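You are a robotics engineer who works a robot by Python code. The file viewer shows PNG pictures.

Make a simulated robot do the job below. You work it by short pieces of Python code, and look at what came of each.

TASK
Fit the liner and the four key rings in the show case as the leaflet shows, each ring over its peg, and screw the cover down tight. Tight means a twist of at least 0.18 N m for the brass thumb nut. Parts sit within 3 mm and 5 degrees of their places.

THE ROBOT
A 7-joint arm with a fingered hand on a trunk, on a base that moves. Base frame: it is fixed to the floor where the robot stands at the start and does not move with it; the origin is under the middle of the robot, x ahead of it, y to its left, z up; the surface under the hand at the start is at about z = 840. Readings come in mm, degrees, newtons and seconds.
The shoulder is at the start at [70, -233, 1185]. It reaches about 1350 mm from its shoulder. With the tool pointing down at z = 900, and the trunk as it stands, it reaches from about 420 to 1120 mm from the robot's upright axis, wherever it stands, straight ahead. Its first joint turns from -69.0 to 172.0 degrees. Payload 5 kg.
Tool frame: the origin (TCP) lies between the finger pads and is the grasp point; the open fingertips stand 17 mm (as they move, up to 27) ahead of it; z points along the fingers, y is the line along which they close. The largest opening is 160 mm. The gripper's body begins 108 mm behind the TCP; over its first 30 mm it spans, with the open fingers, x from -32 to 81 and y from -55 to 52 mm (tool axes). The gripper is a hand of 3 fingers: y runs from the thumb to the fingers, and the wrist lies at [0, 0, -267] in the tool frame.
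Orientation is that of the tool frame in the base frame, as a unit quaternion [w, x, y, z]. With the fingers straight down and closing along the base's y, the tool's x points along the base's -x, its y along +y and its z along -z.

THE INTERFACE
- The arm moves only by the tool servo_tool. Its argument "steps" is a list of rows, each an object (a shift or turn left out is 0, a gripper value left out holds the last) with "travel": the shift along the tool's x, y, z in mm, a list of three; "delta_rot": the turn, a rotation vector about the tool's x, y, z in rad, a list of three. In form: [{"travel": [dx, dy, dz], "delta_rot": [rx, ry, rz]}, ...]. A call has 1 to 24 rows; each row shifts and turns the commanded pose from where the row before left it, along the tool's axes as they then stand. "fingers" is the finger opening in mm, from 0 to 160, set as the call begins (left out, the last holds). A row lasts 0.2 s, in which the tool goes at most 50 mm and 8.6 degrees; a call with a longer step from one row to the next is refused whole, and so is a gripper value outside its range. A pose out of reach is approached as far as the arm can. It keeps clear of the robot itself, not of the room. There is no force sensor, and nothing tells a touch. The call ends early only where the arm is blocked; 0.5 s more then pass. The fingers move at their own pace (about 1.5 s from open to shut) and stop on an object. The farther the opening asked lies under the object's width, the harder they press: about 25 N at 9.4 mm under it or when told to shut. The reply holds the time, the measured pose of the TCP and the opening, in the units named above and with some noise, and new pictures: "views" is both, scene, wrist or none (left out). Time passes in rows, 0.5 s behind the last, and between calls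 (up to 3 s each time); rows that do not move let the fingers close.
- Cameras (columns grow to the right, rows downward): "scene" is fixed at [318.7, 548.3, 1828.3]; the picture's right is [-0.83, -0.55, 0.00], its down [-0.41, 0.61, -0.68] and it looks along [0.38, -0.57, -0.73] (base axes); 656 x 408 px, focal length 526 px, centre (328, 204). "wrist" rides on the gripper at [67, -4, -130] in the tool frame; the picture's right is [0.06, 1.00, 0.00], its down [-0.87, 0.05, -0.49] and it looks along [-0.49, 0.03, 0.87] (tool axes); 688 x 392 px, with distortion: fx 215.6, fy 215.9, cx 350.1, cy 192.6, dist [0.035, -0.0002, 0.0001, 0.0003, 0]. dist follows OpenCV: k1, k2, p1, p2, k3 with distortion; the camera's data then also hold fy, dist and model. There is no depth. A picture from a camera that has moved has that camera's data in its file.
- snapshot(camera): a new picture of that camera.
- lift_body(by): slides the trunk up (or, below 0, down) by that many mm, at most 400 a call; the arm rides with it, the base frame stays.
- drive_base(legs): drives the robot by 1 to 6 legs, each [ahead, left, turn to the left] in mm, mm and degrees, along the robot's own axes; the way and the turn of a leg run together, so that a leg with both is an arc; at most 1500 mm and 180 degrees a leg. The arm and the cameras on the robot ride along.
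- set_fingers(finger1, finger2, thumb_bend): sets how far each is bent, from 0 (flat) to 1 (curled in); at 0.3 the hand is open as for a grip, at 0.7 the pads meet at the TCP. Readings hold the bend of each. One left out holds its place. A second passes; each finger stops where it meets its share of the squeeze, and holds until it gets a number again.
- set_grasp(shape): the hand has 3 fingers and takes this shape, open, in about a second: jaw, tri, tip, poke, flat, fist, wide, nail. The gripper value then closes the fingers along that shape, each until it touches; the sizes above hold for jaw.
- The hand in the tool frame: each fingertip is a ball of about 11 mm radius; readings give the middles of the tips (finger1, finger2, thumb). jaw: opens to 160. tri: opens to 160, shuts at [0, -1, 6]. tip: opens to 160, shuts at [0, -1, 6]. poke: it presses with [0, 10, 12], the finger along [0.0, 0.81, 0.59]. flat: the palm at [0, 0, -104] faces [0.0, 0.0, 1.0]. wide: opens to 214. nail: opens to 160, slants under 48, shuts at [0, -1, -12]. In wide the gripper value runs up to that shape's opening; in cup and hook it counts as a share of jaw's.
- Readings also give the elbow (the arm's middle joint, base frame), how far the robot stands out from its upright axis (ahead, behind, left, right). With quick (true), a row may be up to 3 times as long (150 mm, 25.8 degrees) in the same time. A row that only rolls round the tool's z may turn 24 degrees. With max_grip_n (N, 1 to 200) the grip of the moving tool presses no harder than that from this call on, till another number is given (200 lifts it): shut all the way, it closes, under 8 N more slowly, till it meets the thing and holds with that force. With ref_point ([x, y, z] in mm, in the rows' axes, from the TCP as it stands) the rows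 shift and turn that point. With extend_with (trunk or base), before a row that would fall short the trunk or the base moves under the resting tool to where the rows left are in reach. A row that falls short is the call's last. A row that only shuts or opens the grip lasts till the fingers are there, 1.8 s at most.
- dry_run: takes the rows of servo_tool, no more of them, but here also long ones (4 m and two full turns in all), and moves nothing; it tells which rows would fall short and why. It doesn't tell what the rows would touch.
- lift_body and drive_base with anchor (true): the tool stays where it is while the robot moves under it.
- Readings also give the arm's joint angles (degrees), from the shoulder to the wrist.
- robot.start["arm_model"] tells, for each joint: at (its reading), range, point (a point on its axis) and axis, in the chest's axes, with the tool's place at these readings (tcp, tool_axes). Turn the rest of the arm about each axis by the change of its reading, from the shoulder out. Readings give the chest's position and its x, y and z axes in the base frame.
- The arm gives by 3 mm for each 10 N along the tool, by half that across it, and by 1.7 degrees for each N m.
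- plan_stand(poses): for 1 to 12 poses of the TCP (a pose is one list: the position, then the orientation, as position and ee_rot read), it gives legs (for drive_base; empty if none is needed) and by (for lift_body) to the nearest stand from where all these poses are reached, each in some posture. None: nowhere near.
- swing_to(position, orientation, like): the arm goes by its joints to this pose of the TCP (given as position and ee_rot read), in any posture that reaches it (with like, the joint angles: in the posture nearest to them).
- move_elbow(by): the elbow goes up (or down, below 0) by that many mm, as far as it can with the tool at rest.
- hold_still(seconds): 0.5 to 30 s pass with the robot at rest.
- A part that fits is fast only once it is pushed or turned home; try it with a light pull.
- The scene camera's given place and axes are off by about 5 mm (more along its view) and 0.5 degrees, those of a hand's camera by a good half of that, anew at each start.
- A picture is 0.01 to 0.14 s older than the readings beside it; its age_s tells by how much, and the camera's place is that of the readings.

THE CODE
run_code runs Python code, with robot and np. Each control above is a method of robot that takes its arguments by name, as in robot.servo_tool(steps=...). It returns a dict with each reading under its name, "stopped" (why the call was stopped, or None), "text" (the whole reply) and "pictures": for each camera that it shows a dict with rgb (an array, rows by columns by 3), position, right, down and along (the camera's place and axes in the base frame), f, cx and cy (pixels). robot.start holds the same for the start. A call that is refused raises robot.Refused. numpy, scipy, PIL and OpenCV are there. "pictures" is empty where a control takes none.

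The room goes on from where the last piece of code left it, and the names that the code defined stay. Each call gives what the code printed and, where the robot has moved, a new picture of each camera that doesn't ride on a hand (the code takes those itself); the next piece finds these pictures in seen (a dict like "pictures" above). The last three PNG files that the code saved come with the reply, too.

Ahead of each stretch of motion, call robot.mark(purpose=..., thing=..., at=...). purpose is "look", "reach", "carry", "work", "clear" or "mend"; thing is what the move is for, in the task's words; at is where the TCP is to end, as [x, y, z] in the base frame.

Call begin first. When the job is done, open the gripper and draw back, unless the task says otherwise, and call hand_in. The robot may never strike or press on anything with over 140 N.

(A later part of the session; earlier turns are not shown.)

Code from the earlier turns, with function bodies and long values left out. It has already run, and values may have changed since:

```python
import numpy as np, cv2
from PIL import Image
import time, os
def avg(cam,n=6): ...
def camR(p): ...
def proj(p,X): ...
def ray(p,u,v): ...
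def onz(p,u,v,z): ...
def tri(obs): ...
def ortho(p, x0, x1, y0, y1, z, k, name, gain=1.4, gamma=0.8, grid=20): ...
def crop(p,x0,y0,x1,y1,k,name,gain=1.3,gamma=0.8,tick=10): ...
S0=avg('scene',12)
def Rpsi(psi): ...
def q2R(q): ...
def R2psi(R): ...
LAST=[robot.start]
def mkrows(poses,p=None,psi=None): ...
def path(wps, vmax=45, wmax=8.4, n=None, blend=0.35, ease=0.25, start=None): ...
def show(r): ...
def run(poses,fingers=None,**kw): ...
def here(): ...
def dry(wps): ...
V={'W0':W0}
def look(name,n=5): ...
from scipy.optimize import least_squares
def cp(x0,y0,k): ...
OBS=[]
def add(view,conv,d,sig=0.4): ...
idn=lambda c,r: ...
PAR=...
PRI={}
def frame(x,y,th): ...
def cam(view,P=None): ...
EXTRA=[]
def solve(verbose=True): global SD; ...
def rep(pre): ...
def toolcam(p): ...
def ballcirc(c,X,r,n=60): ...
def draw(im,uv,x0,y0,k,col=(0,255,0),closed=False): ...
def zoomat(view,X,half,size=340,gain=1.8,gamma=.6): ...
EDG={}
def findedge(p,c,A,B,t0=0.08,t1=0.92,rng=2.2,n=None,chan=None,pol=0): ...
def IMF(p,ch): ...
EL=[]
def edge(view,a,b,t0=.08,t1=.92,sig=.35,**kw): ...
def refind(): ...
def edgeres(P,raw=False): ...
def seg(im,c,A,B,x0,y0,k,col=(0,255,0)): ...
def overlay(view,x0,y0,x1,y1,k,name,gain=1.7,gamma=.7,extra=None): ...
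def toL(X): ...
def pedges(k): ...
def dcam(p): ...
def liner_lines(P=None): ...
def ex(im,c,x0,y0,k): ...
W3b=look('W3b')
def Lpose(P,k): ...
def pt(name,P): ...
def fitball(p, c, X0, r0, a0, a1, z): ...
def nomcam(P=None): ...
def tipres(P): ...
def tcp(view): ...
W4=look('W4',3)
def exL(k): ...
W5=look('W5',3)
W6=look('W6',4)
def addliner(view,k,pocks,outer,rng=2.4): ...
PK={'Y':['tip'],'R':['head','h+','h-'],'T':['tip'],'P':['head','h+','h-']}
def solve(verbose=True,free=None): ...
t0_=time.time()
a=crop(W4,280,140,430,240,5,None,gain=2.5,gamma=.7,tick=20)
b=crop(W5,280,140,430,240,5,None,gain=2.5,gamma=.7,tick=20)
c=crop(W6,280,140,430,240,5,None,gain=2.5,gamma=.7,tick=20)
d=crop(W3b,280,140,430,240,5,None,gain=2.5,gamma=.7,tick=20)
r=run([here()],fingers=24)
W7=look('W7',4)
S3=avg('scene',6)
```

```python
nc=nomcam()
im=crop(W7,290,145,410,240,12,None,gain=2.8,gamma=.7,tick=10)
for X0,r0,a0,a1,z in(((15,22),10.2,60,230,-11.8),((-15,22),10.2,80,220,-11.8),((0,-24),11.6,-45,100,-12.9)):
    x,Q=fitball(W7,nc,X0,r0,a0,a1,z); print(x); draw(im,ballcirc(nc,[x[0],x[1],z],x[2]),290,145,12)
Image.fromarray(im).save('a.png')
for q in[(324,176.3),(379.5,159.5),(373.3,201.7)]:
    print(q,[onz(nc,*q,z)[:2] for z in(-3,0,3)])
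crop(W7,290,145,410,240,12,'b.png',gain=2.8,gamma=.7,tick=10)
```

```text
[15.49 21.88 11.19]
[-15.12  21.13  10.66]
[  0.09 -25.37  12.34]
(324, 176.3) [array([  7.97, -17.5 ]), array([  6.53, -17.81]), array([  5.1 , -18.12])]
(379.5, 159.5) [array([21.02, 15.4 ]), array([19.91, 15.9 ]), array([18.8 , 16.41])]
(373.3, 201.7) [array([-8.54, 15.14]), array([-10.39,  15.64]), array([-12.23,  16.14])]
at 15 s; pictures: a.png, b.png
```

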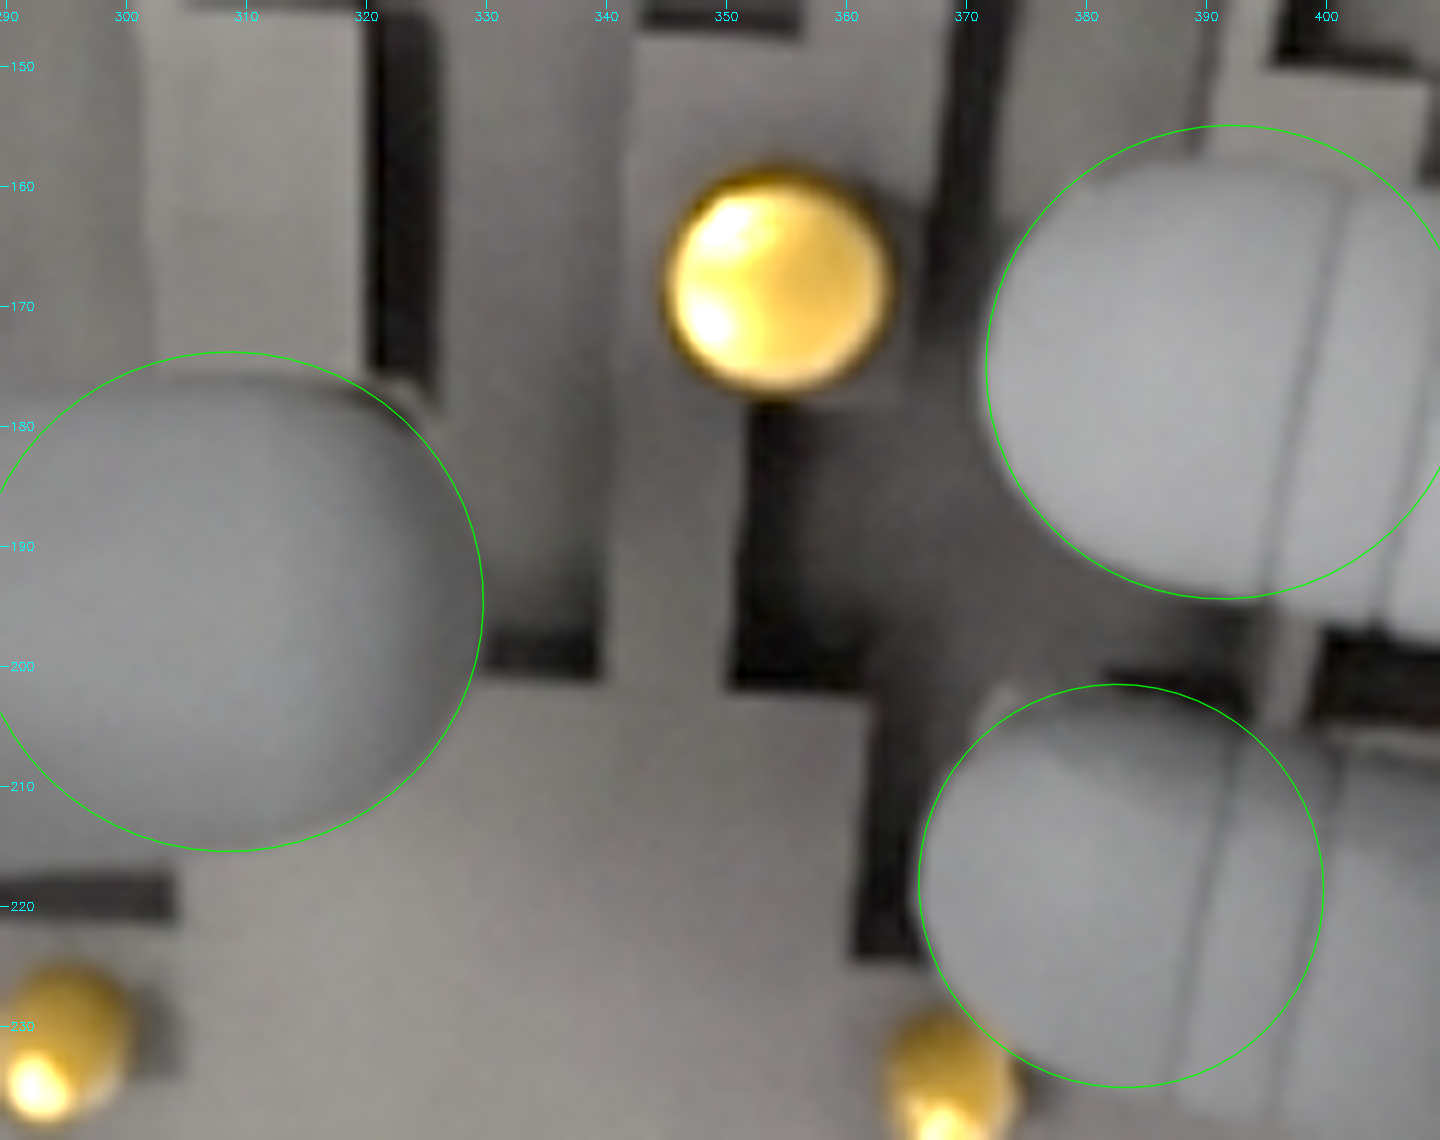

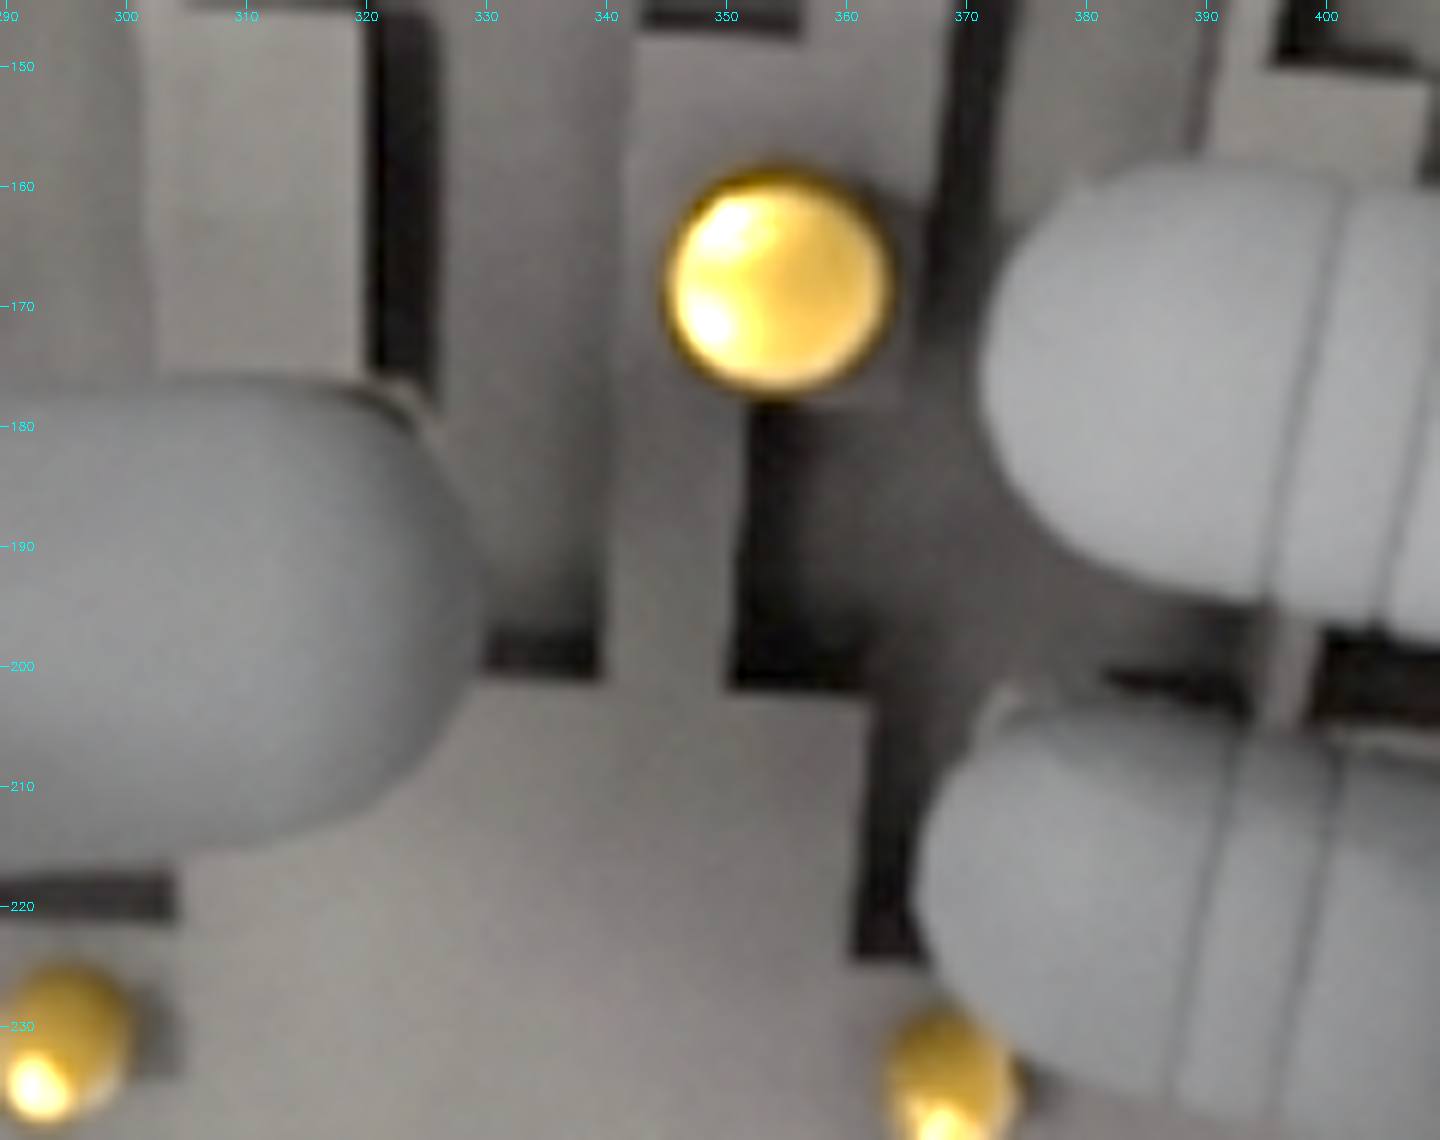

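```python
robot.mark(purpose='reach',thing='liner',at=[778,-292,864])
x,y=778.2,-292.2
r=run([(x,y,894,-100),(x,y,882,-100),(x,y,871,-100),(x,y,865,-100),(x,y,862.5,-100)],fingers=15)
W8=look('W8',2); print(tcp('W8')[0],np.degrees(tcp('W8')[1][:2,2]))
r=run([here()],fingers=0,max_grip_n=18)
W9=look('W9',3); print(tcp('W9')[0],np.degrees(tcp('W9')[1][:2,2]))
a=crop(W8,280,140,430,250,5,None,gain=2.5,gamma=.7,tick=20); b=crop(W9,280,140,430,250,5,None,gain=2.5,gamma=.7,tick=20)
Image.fromarray(np.hstack([a,b])).save('a.png')
```

```text
t 16.3 pos [779.2, -291.4, 864.4] psi -99.82 tilt [-0.07  0.09] cmd [ 778.2 -292.2  862.5] -100.0 w 14.9 stop None
   tips [[14.8, 18.3, -12.0], [-14.8, 18.1, -12.1], [0.5, -18.9, -13.9]] q [116.9, 39.9, -126.1, 102.7, -67.9, 15.7, 159.3]
W8 cam in cmd tool frame [  68.25   -2.79 -131.2 ] along [-0.49  0.03  0.87] right [0.06 1.   0.  ]
[ 779.7  -290.72  863.46] [-0.04  0.21]
t 17.8 pos [779.1, -291.4, 864.6] psi -99.82 tilt [-0.07  0.09] cmd [ 778.2 -292.2  862.5] -100.0 w 0.2 stop None
   tips [[15.2, 5.2, -14.3], [-14.6, 5.6, -14.2], [-0.2, -9.0, -16.3]] q [116.8, 39.9, -126.1, 102.7, -67.9, 15.7, 159.2]
W9 cam in cmd tool frame [  68.22   -2.99 -131.5 ] along [-0.49  0.03  0.87] right [0.06 1.   0.  ]
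[ 779.58 -290.72  863.75] [0.   0.21]
at 18 s; pictures: scene, a.png
```

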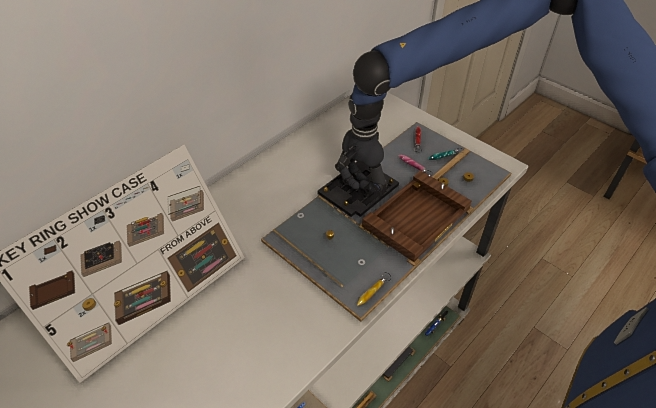

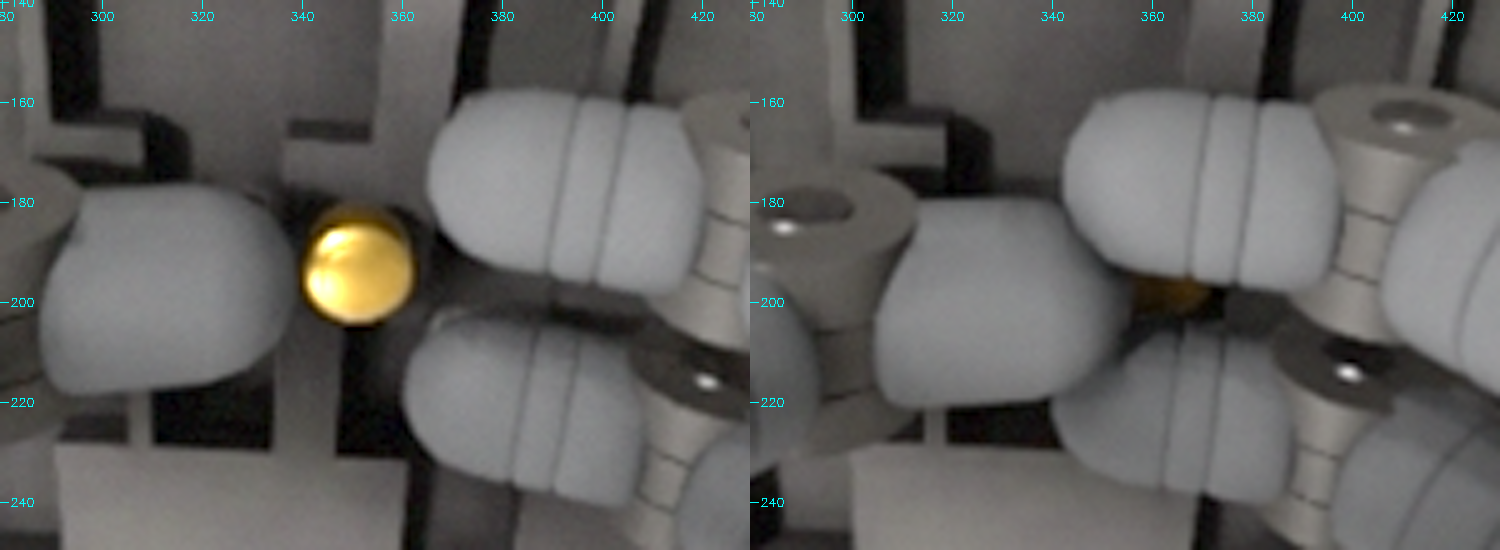

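```python
V['W7']=W7
addliner('W8','@1',PK,[('L_n1','L_FL',.05,.8),('L_n1','L_ni',.2,.8),('L_ni','L_n2',.15,.6),('L_FL','L_FR',.1,.3)],rng=3)
PAR.update({'Lx@2':784.,'Ly@2':-293.,'Lth@2':169.9,'Lz@2':863.5}); PRI['Lz@2']=(863.5,.5)
for it in range(2): refind(); solve(False,free=lambda k:k.startswith('W8'))
rep('W8'); print(tcp('W8')[0])
def circ3(c,C,r,n=40):
    t=np.linspace(0,2*np.pi,n); return proj(c,np.array(C)+r*np.c_[np.cos(t),np.sin(t),0*t])
ims=[]
for v,kk,hf in(('W8','@1',20),('W4','@1',20),('W7','@1',20),('W3b','@1',20),('W2','',14),('W0','',14),('S0','',8),('S2','@1',8)):
    c=cam(v if v!='W7' else 'W6'); o,R=Lpose(PAR,kk); u0,v0=np.round(proj(c,o+[0,0,7])).astype(int); k=360//(2*hf)
    im=crop(V[v],u0-hf,v0-hf,u0+hf,v0+hf,k,None,gain=2.2,gamma=.55,tick=0)
    draw(im,circ3(c,o+[0,0,10],7),u0-hf,v0-hf,k); draw(im,circ3(c,o,5),u0-hf,v0-hf,k,(0,0,255))
    ims.append(cv2.resize(im,(360,360)))
Image.fromarray(np.vstack([np.hstack(ims[:4]),np.hstack(ims[4:])])).save('a.png')
overlay('W8',150,0,570,320,3,'b.png',gain=2.3,extra=exL('@1'))
crop(W9,150,0,570,320,3,'c.png',gain=2.3,gamma=.7,tick=20)
```

```text
W8_0=0.91(0.3)  W8_1=1.53(0.2)  W8_2=-0.25(0.1)  W8_3=0.03(0.1)  W8_4=0.10(0.1)  W8_5=-0.12(0.1)
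[ 780.23 -292.06  864.45]
at 18 s; pictures: a.png, b.png, c.png
```

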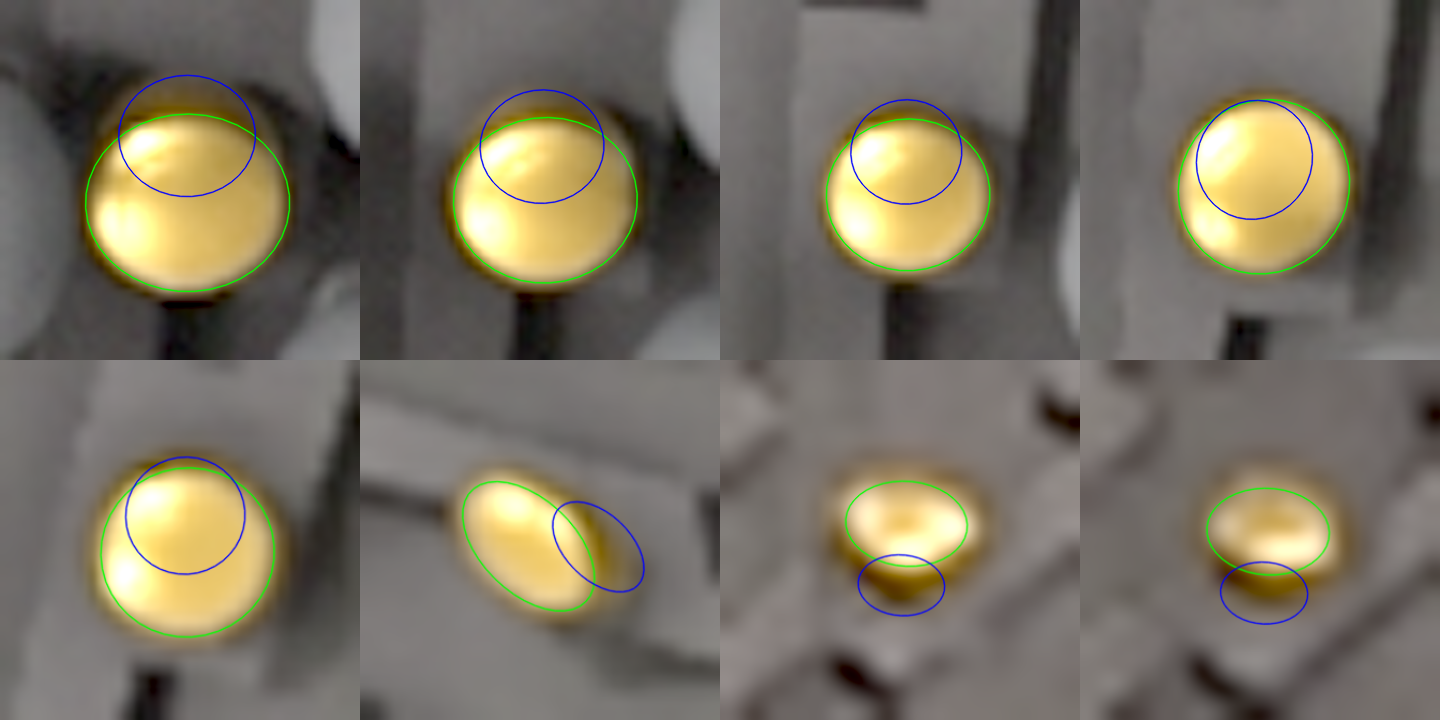

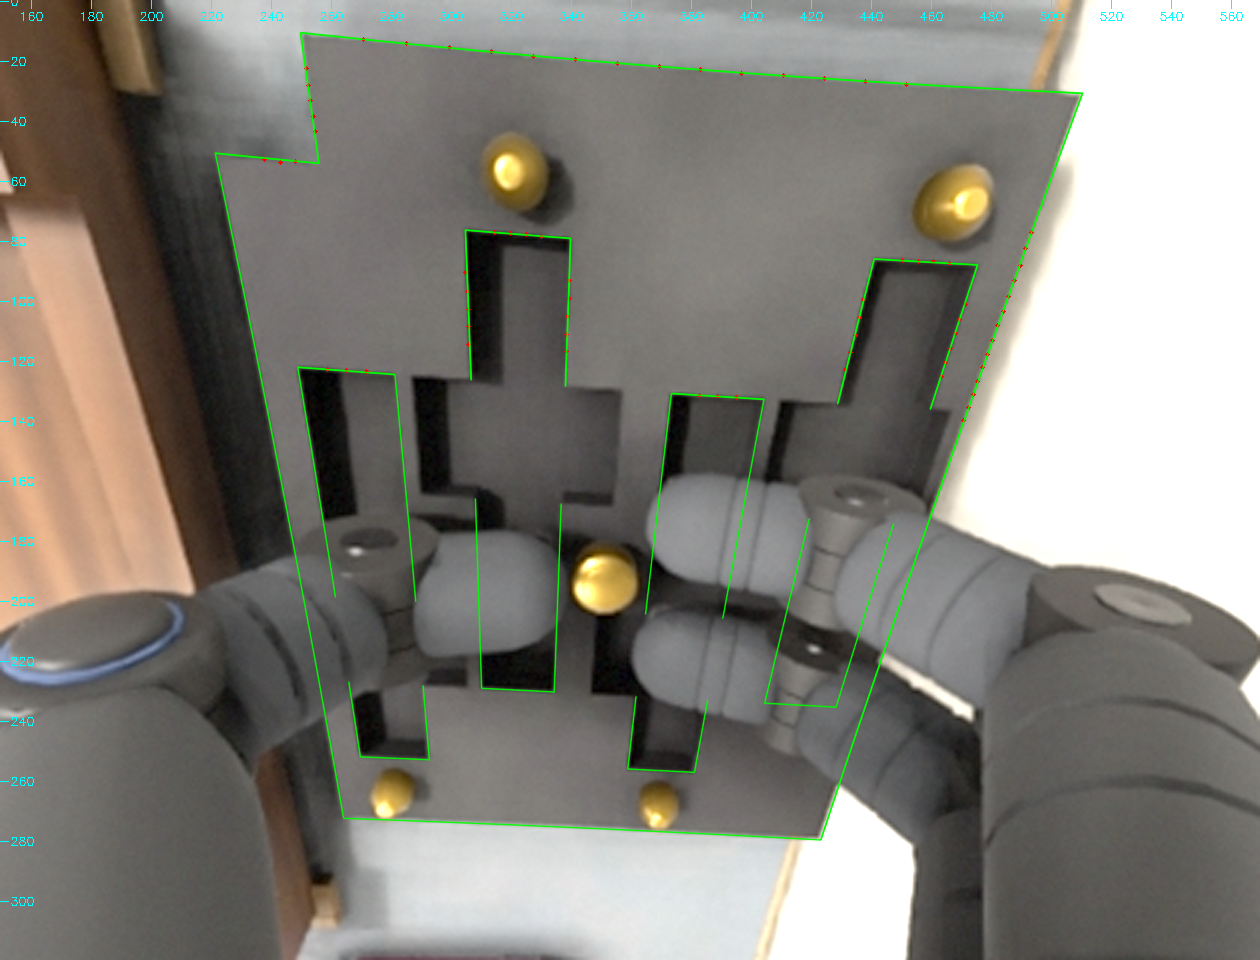

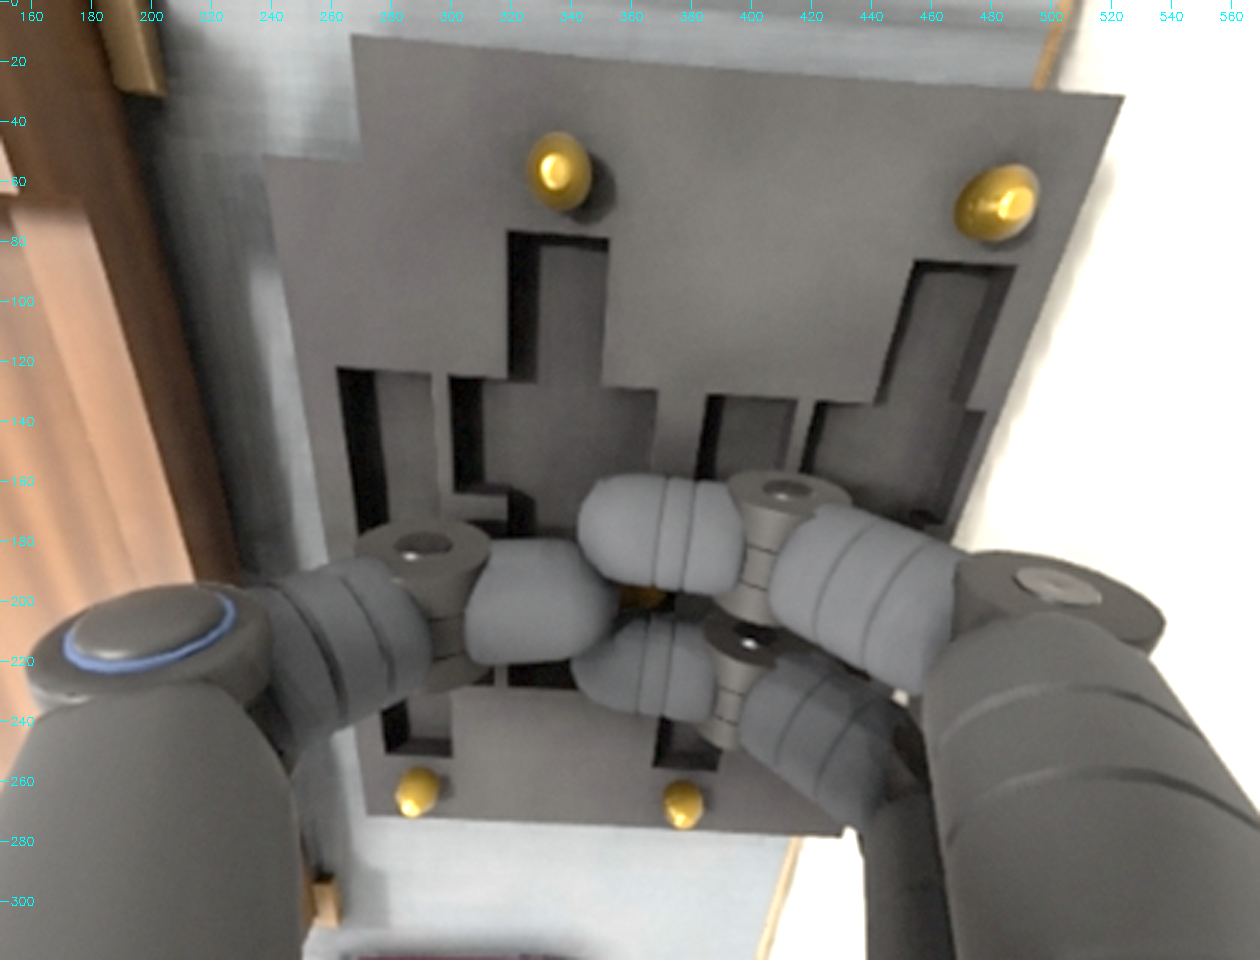

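```python
for k in('position','right','down','along'): W9[k]=W8[k].copy()
for i in range(6): PAR['W9_%d'%i]=PAR['W8_%d'%i]; PRI['W9_%d'%i]=(PAR['W8_%d'%i],(.15,.02)[i>2])
add('W9',cp(150,0,3),{'L_n1@2':(351,34),'L_FL@2':(1124,96),'L_:La1:Lb2+Lhw@2':(507,230),'L_:La2:Lb1+Lhw@2':(336,366),'L_:La1:-Lb1+Lhw@2':(913,260)},1.)
fr=lambda k:k.endswith('@2') or k.startswith('W9')
solve(False,free=fr)
addliner('W9','@2',PK,[('L_n1','L_FL',.05,.8),('L_n1','L_ni',.2,.8),('L_FL','L_FR',.1,.3),('L_FR','L_NR',.35,.85)])
for it in range(2): refind(); solve(False,free=fr)
print({k:round(PAR[k],2) for k in PAR if fr(k)})
# pocket depth from the far wall of the red relief (a=13) and of the pink pocket's side in W8
c=cam('W8'); o,R=Lpose(PAR,'@1')
im=crop(W8,290,110,490,180,7,None,gain=3.5,gamma=.7,tick=20)
for d,col in((0,(0,255,0)),(-6,(255,0,0)),(-9,(0,0,255))):
    for A,B in(((13,-1,d),(13,9,d)),((13,29,d),(13,38,d)),((38,-60,d),(60,-60,d))): seg(im,c,o+R@A,o+R@B,290,110,7,col)
Image.fromarray(im).save('a.png')
# case floor
im=crop(W3b,60,180,200,270,9,None,gain=2.5,gamma=.6,tick=20); c=cam('W3b'); o,u,v=frame(PAR['Cx'],PAR['Cy'],PAR['Cth'])
for z,col in((857,(0,255,0)),(860,(255,0,0)),(863,(0,0,255))):
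    seg(im,c,o+85*u-67.3*v+[0,0,z],o+85*u-40*v+[0,0,z],60,180,9,col)
Image.fromarray(im).save('b.png')
nc=nomcam()
for nme,q,xx in(('nail f',(443.5,165),26),('nail t',(263,179),13),('jaw f',(430,160),26),('jaw t',(287,178),13)):
    d=ray(nc,*q); print(nme,nc['position']+d*(xx-nc['position'][0])/d[0])
```

```text
{'Lx@2': np.float64(786.82), 'Ly@2': np.float64(-293.13), 'Lth@2': np.float64(169.65), 'Lz@2': np.float64(863.19), 'W9_0': np.float64(0.91), 'W9_1': np.float64(1.54), 'W9_2': np.float64(-0.27), 'W9_3': np.float64(0.03), 'W9_4': np.float64(0.1), 'W9_5': np.float64(-0.12)}
nail f [ 26.    46.14 -19.22]
nail t [ 13.   -47.73 -21.1 ]
jaw f [ 26.   41.2 -12.8]
jaw t [ 13.   -35.93 -18.31]
at 18 s; pictures: a.png, b.png
```

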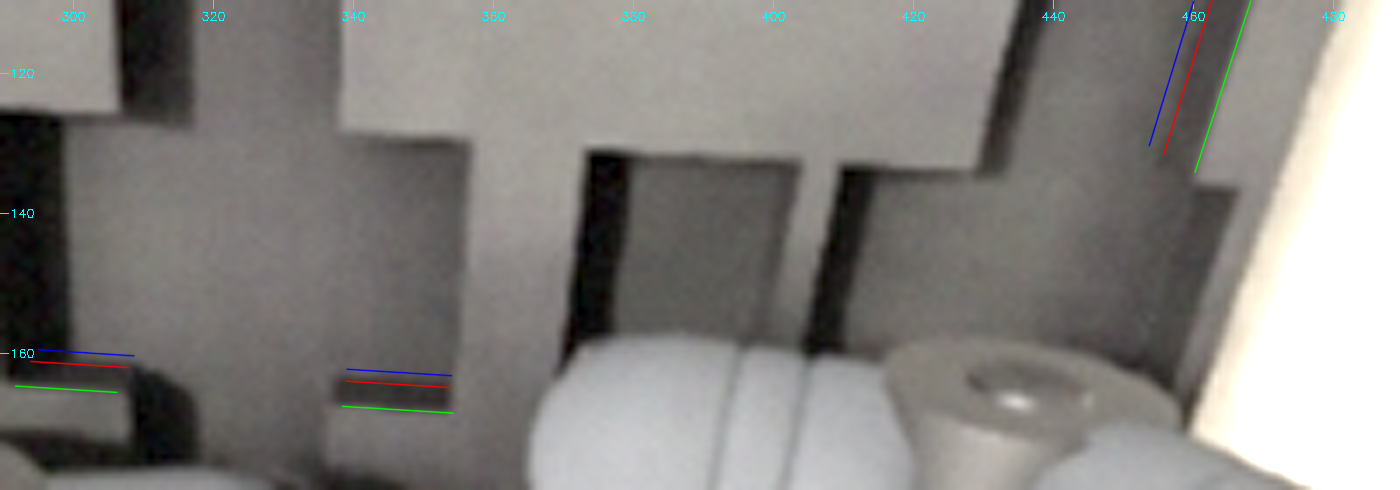

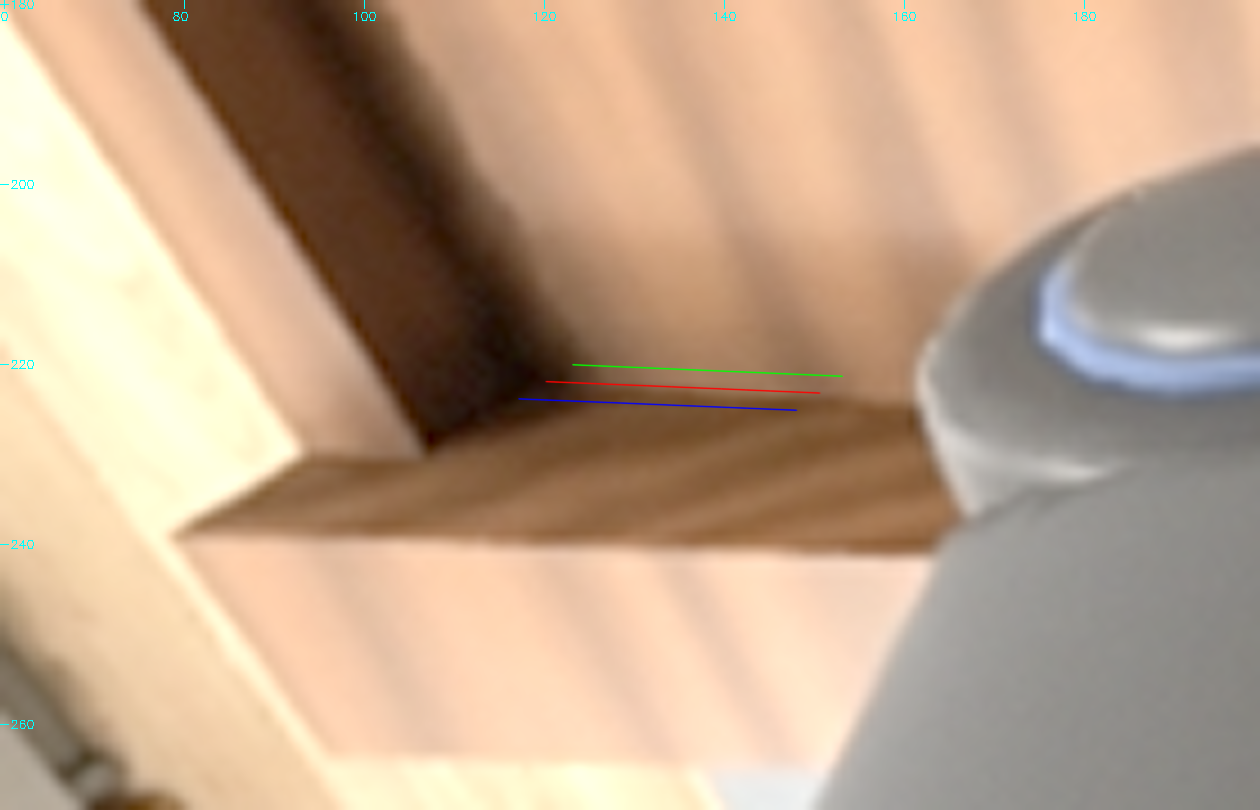

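```python
robot.mark(purpose='mend',thing='liner',at=[772,-287,861])
r=run([(778.2,-292.2,864.5,-100),(778.2,-292.2,864.5,-100),(774.5,-289.8,864.5,-100.2),(770.8,-287.4,864.5,-100.4)],fingers=48)
W10=look('W10',3)
def fitview(view,k,pocks=PK,outer=None,rng=4,its=3):
    outer=outer or [('L_n1','L_FL',.05,.8),('L_n1','L_ni',.2,.8),('L_FL','L_FR',.1,.3),('L_FR','L_NR',.35,.85)]
    n0=len(EL); addliner(view,k,pocks,outer,rng=rng)
    for it in range(its):
        refind1(view); solve1(view,lambda kk:kk.startswith(view+'_'))
        EL[n0:]=[e[:6]+({'rng':2.},) for e in EL[n0:]]
def refind1(view):
    for j,(vw,a,b,t0,t1,sig,kw) in enumerate(EL):
        if vw!=view: continue
        EDG.pop(j,None); o=findedge(V[vw],cam(vw),pt(a,PAR),pt(b,PAR),t0,t1,**kw)
        if o: EDG[j]=(vw,a,b,np.array([x[0] for x in o]),np.array([x[1] for x in o]),np.array([x[2] for x in o]),sig*max(1,np.sqrt(len(o)/4)))
def solve1(views,free,verbose=False):
    views=[views] if isinstance(views,str) else views
    for v in views:
        if v[0]!='S':
            for i in range(6): PAR.setdefault(v+'_'+str(i),0.); PRI.setdefault(v+'_'+str(i),(0,(.9,.12)[i>2]))
    keys=[k for k in PAR if free(k)]; E=[e for e in EDG.values() if e[0] in views]; O=[o for o in OBS if o[0] in views]
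    def res(x):
        P=dict(PAR); P.update(zip(keys,x)); cs={v:cam(v,P) for v in views}; out=[]
        for vw,a,b,ts,q,nn,sig in E:
            A,B=pt(a,P),pt(b,P); out+=list(((proj(cs[vw],A+(B-A)*ts[:,None])-q)*nn).sum(1)/sig)
        for o in O: out+=list((proj(cs[o[0]],pt(o[1],P))-o[2:4])/o[4])
        return np.array(out+[(P[k]-PRI[k][0])/PRI[k][1] for k in keys if k in PRI])
    s=least_squares(res,[PAR[k] for k in keys],loss='soft_l1',f_scale=1.0); PAR.update(zip(keys,s.x))
    SD.update(zip(keys,np.sqrt(np.diag(np.linalg.pinv(s.jac.T@s.jac)))))
    if verbose: print('cost %.1f n %d'%(s.cost,len(s.fun)))
def inL(view,k):
    p_,R_=tcp(view); o,R=Lpose(PAR,k); t=np.array(V[view]['read']['fingertips'])
    print(view,'tcp',p_,'off',p_-V[view]['cmd'][:3],'psi %.2f'%R2psi(R_),'in liner',R.T@(p_-o))
    for j,tt in enumerate(t): print('   nail',j,R.T@(p_+R_@(tt+[0,(-6.2,-6.2,6.5)[j],(12.4,12.4,13.4)[j]])-o))
fitview('W10','@2'); inL('W10','@2')
overlay('W10',150,0,600,320,3,'a.png',gain=2.3,extra=exL('@2'))
```

```text
t 19.2 pos [769.0, -284.7, 868.1] psi -100.39 tilt [-0.15  0.18] cmd [ 770.8 -287.4  864.5] -100.4 w 48.9 stop None
   tips [[14.8, 34.8, -12.2], [-15.0, 35.2, -11.9], [0.0, -36.0, -12.4]] q [117.8, 39.8, -126.7, 104.1, -67.5, 15.9, 161.0]
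W10 cam in cmd tool frame [  67.21   -4.4  -133.2 ] along [-0.49  0.03  0.87] right [0.06 1.   0.  ]
W10 tcp [ 767.03 -286.75  868.43] off [-3.77  0.65  3.93] psi -100.20 in liner [ 2.72 20.61  5.24]
   nail 0 [17.6  -7.94  4.99]
   nail 1 [-12.2   -8.42   4.58]
   nail 2 [ 2.65 50.12  4.35]
at 19 s; pictures: scene, a.png
```

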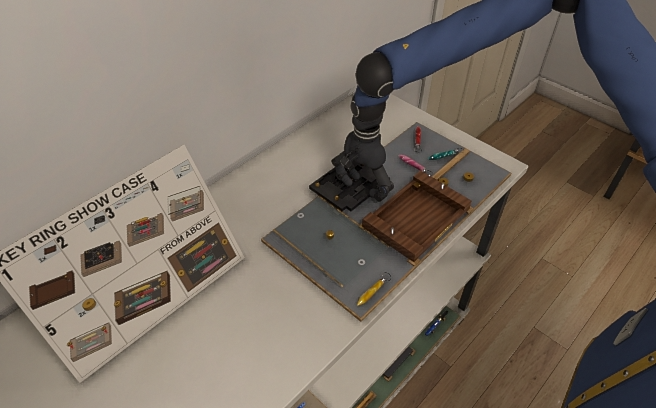

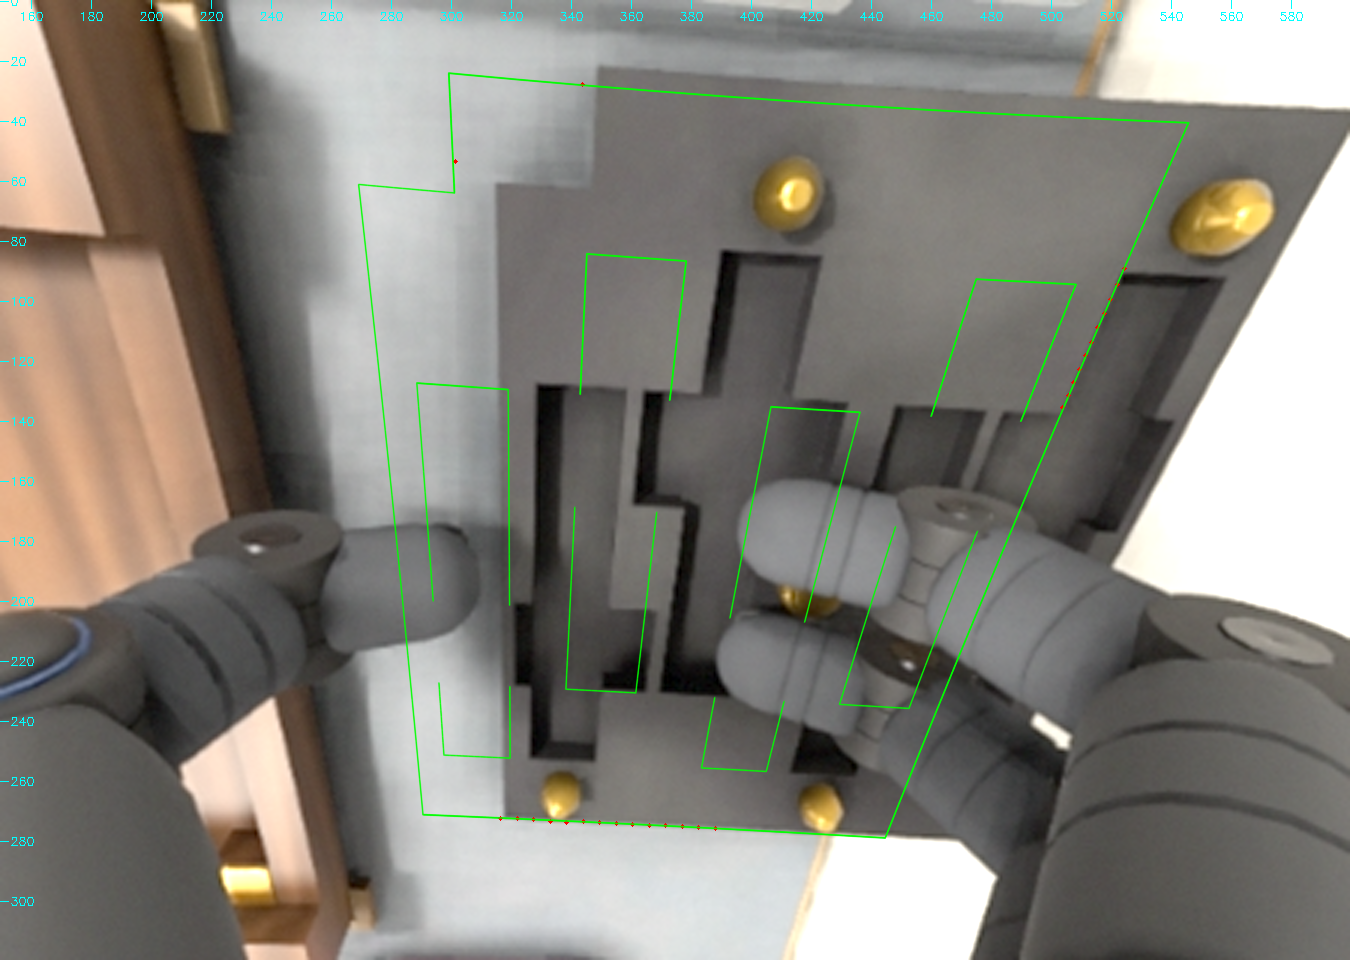

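```python
def dropview(view):
    keep=[(j,e) for j,e in enumerate(EL) if e[0]!=view]; old=dict(EDG); EDG.clear(); EL[:]=[e for j,e in keep]
    for n,(j,e) in enumerate(keep):
        if j in old: EDG[n]=old[j]
    OBS[:]=[o for o in OBS if o[0]!=view]
    for i in range(6): PAR[view+'_%d'%i]=0.
dropview('W10')
PAR.update({'Lx@3':808.,'Ly@3':-297.,'Lth@3':169.9,'Lz@3':865.,'Lta@3':.01,'Ltb@3':.01})
add('W10',cp(150,0,3),{'L_n1@3':(598,66),'L_n2@3':(496,183),'L_:La1:Lb2+Lhw@3':(722,250),'L_:La2:Lb1+Lhw@3':(536,383),'L_:La1:-Lb1-Lhw@3':(1227,279),'L_NR@3':(504,817),'L_:-La1:Lb1+Lhw@3':(531,757),'L_:La2:-Lb2+Lhw@3':(895,405)},1.)
solve1('W10',lambda k:k.endswith('@3'))
addliner('W10','@3',{'Y':['tip','s+','head','h+'],'R':['head','h+','h-'],'T':['tip'],'P':['head','h+','h-']},[('L_n1','L_FL',.05,.9),('L_n1','L_ni',.2,.8),('L_n2','L_NR',.05,.9),('L_FL','L_FR',.05,.3),('L_FR','L_NR',.7,.95)])
for a,b,t0,t1 in[('C_-i+o_r','C_+i+o_r',.08,.35),('C_-i+i_r','C_+i+i_r',.08,.35),('C_-i+o_b','C_-o+o_b',.15,.85)]: edge('W10',a,b,t0,t1,rng=4)
for it in range(2): refind1('W10'); solve1('W10',lambda k:k.endswith('@3') or k.startswith('W10'),True)
print({k:round(float(PAR[k]),2) for k in PAR if k.endswith('@3') or k.startswith('W10')}); inL('W10','@3')
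o,R=Lpose(PAR,'@3'); p_,R_=tcp('W10'); print('knob base in tool',R_.T@(o-p_))
overlay('W10',150,0,620,320,3,'a.png',gain=2.3,extra=exL('@3'))
S3=avg('scene',6); V['S3']=S3; overlay('S3',295,130,415,230,11,'b.png',gain=2.2,gamma=.6,extra=exL('@3'))
crop(W10,370,145,490,255,10,'c.png',gain=2.5,gamma=.7)
```

```text
cost 19.6 n 163
cost 20.8 n 165
{'W10_0': 0.66, 'W10_1': 0.02, 'W10_2': 0.02, 'W10_3': 0.09, 'W10_4': 0.08, 'W10_5': -0.1, 'Lx@3': 813.78, 'Ly@3': -295.51, 'Lth@3': 169.51, 'Lz@3': 864.48, 'Lta@3': -0.13, 'Ltb@3': 0.08}
W10 tcp [ 770.57 -287.02  867.62] off [-0.23  0.38  3.12] psi -100.36 in liner [ 0.48 44.03  3.08]
   nail 0 [15.34 15.47  2.84]
   nail 1 [-14.46  15.     2.44]
   nail 2 [ 0.41 73.54  2.18]
knob base in tool [-0.59 44.04  2.94]
at 19 s; pictures: a.png, b.png, c.png
```

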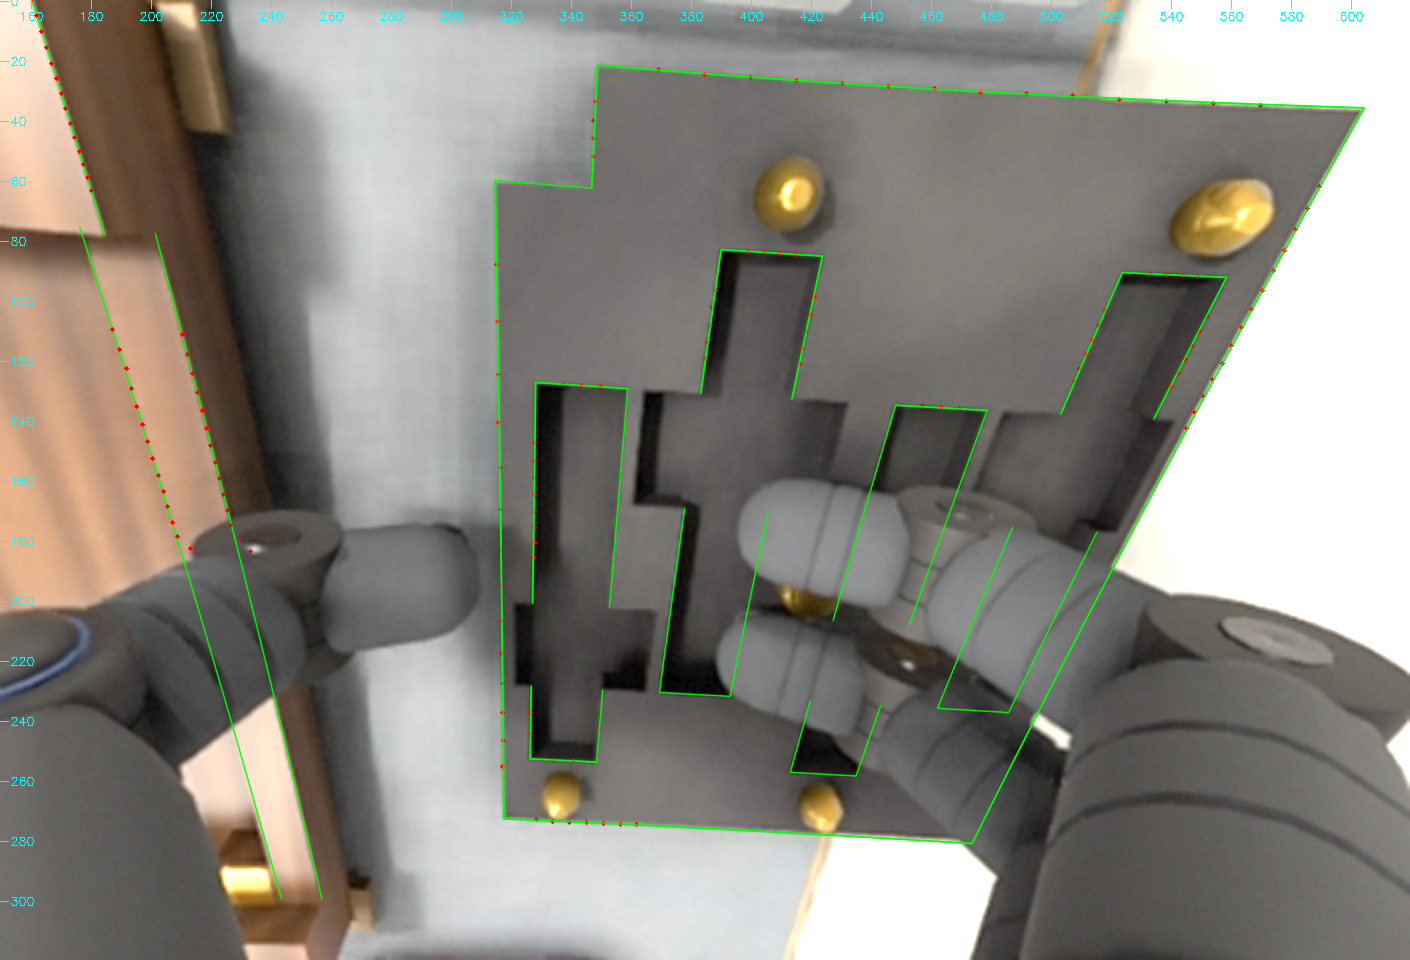

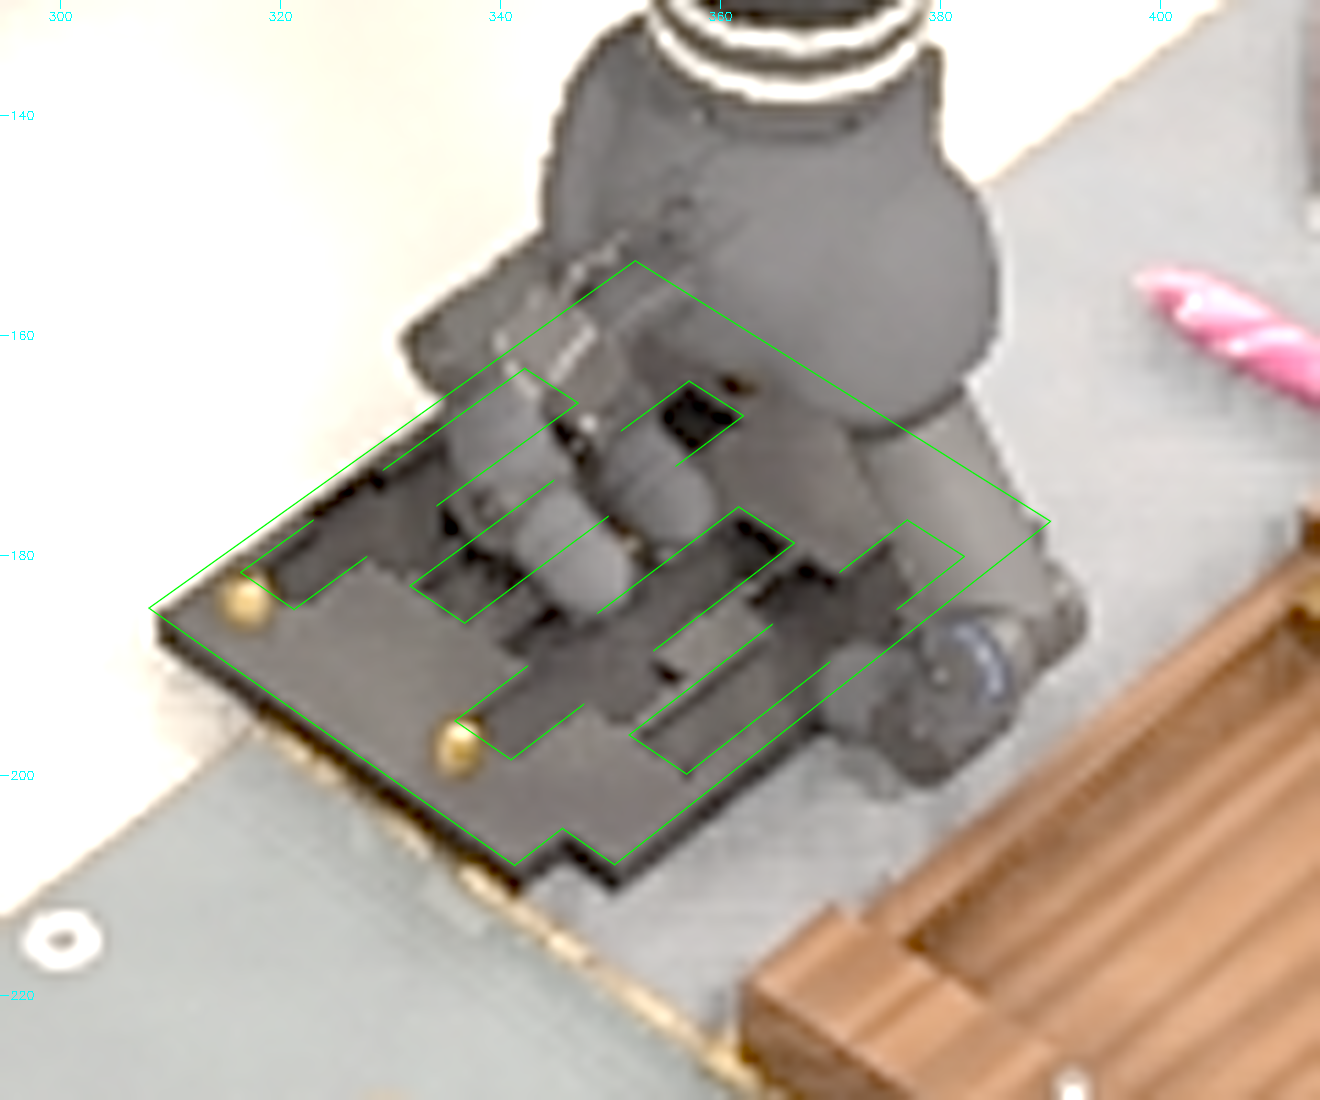

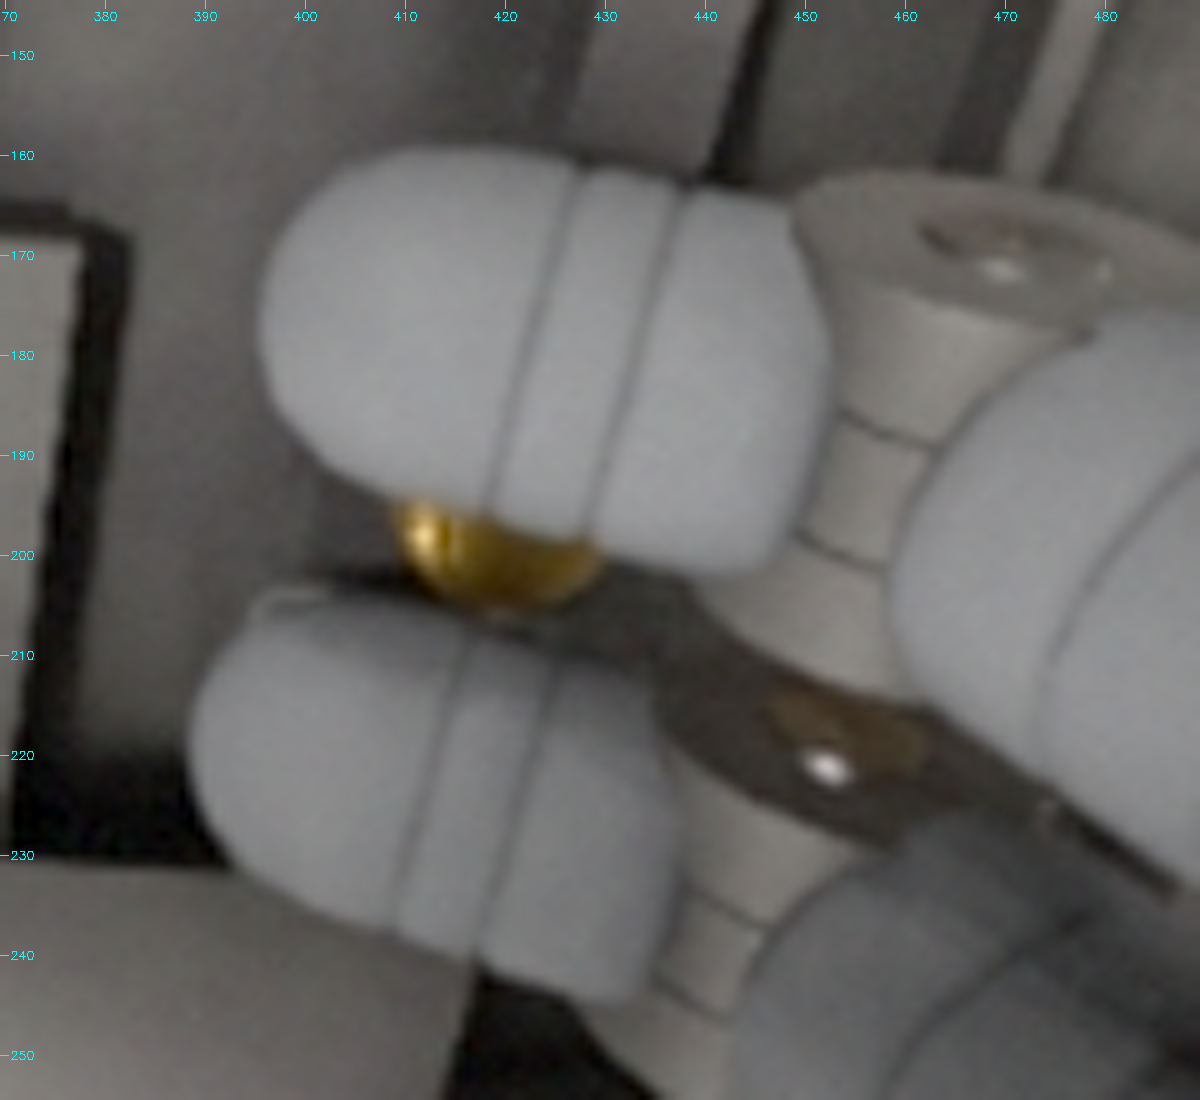

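```python
robot.mark(purpose='mend',thing='liner',at=[799,-290,861])
r=run([(770.8,-287.4,871,-100.4),(776,-288,873,-100.4),(790,-289.3,873,-100.5),(798,-290,871,-100.5),(799.1,-290.1,865,-100.5)])
W11=look('W11',3)
fitview('W11','@3',pocks={'Y':['tip'],'R':['head','h+','h-','s-'],'T':['tip'],'P':['head','h+','h-']}); inL('W11','@3')
overlay('W11',150,0,600,320,3,'a.png',gain=2.3,extra=exL('@3'))
```

```text
t 20.6 pos [797.1, -288.7, 865.8] psi -100.39 tilt [-0.23  0.1 ] cmd [ 799.1 -290.1  865. ] -100.5 w 48.7 stop None
   tips [[14.8, 34.8, -12.2], [-15.9, 33.9, -11.5], [0.0, -36.0, -12.4]] q [116.6, 38.5, -126.3, 99.7, -67.9, 17.0, 158.3]
W11 cam in cmd tool frame [  66.63   -5.43 -131.  ] along [-0.49  0.03  0.87] right [0.06 1.   0.  ]
W11 tcp [ 798.03 -291.04  866.23] off [-1.07 -0.94  1.23] psi -100.31 in liner [ 1.52 16.3   1.73]
   nail 0 [ 16.41 -12.25   1.47]
   nail 1 [-14.29 -11.45   0.73]
   nail 2 [ 1.43 45.8   0.82]
at 21 s; pictures: scene, a.png
```

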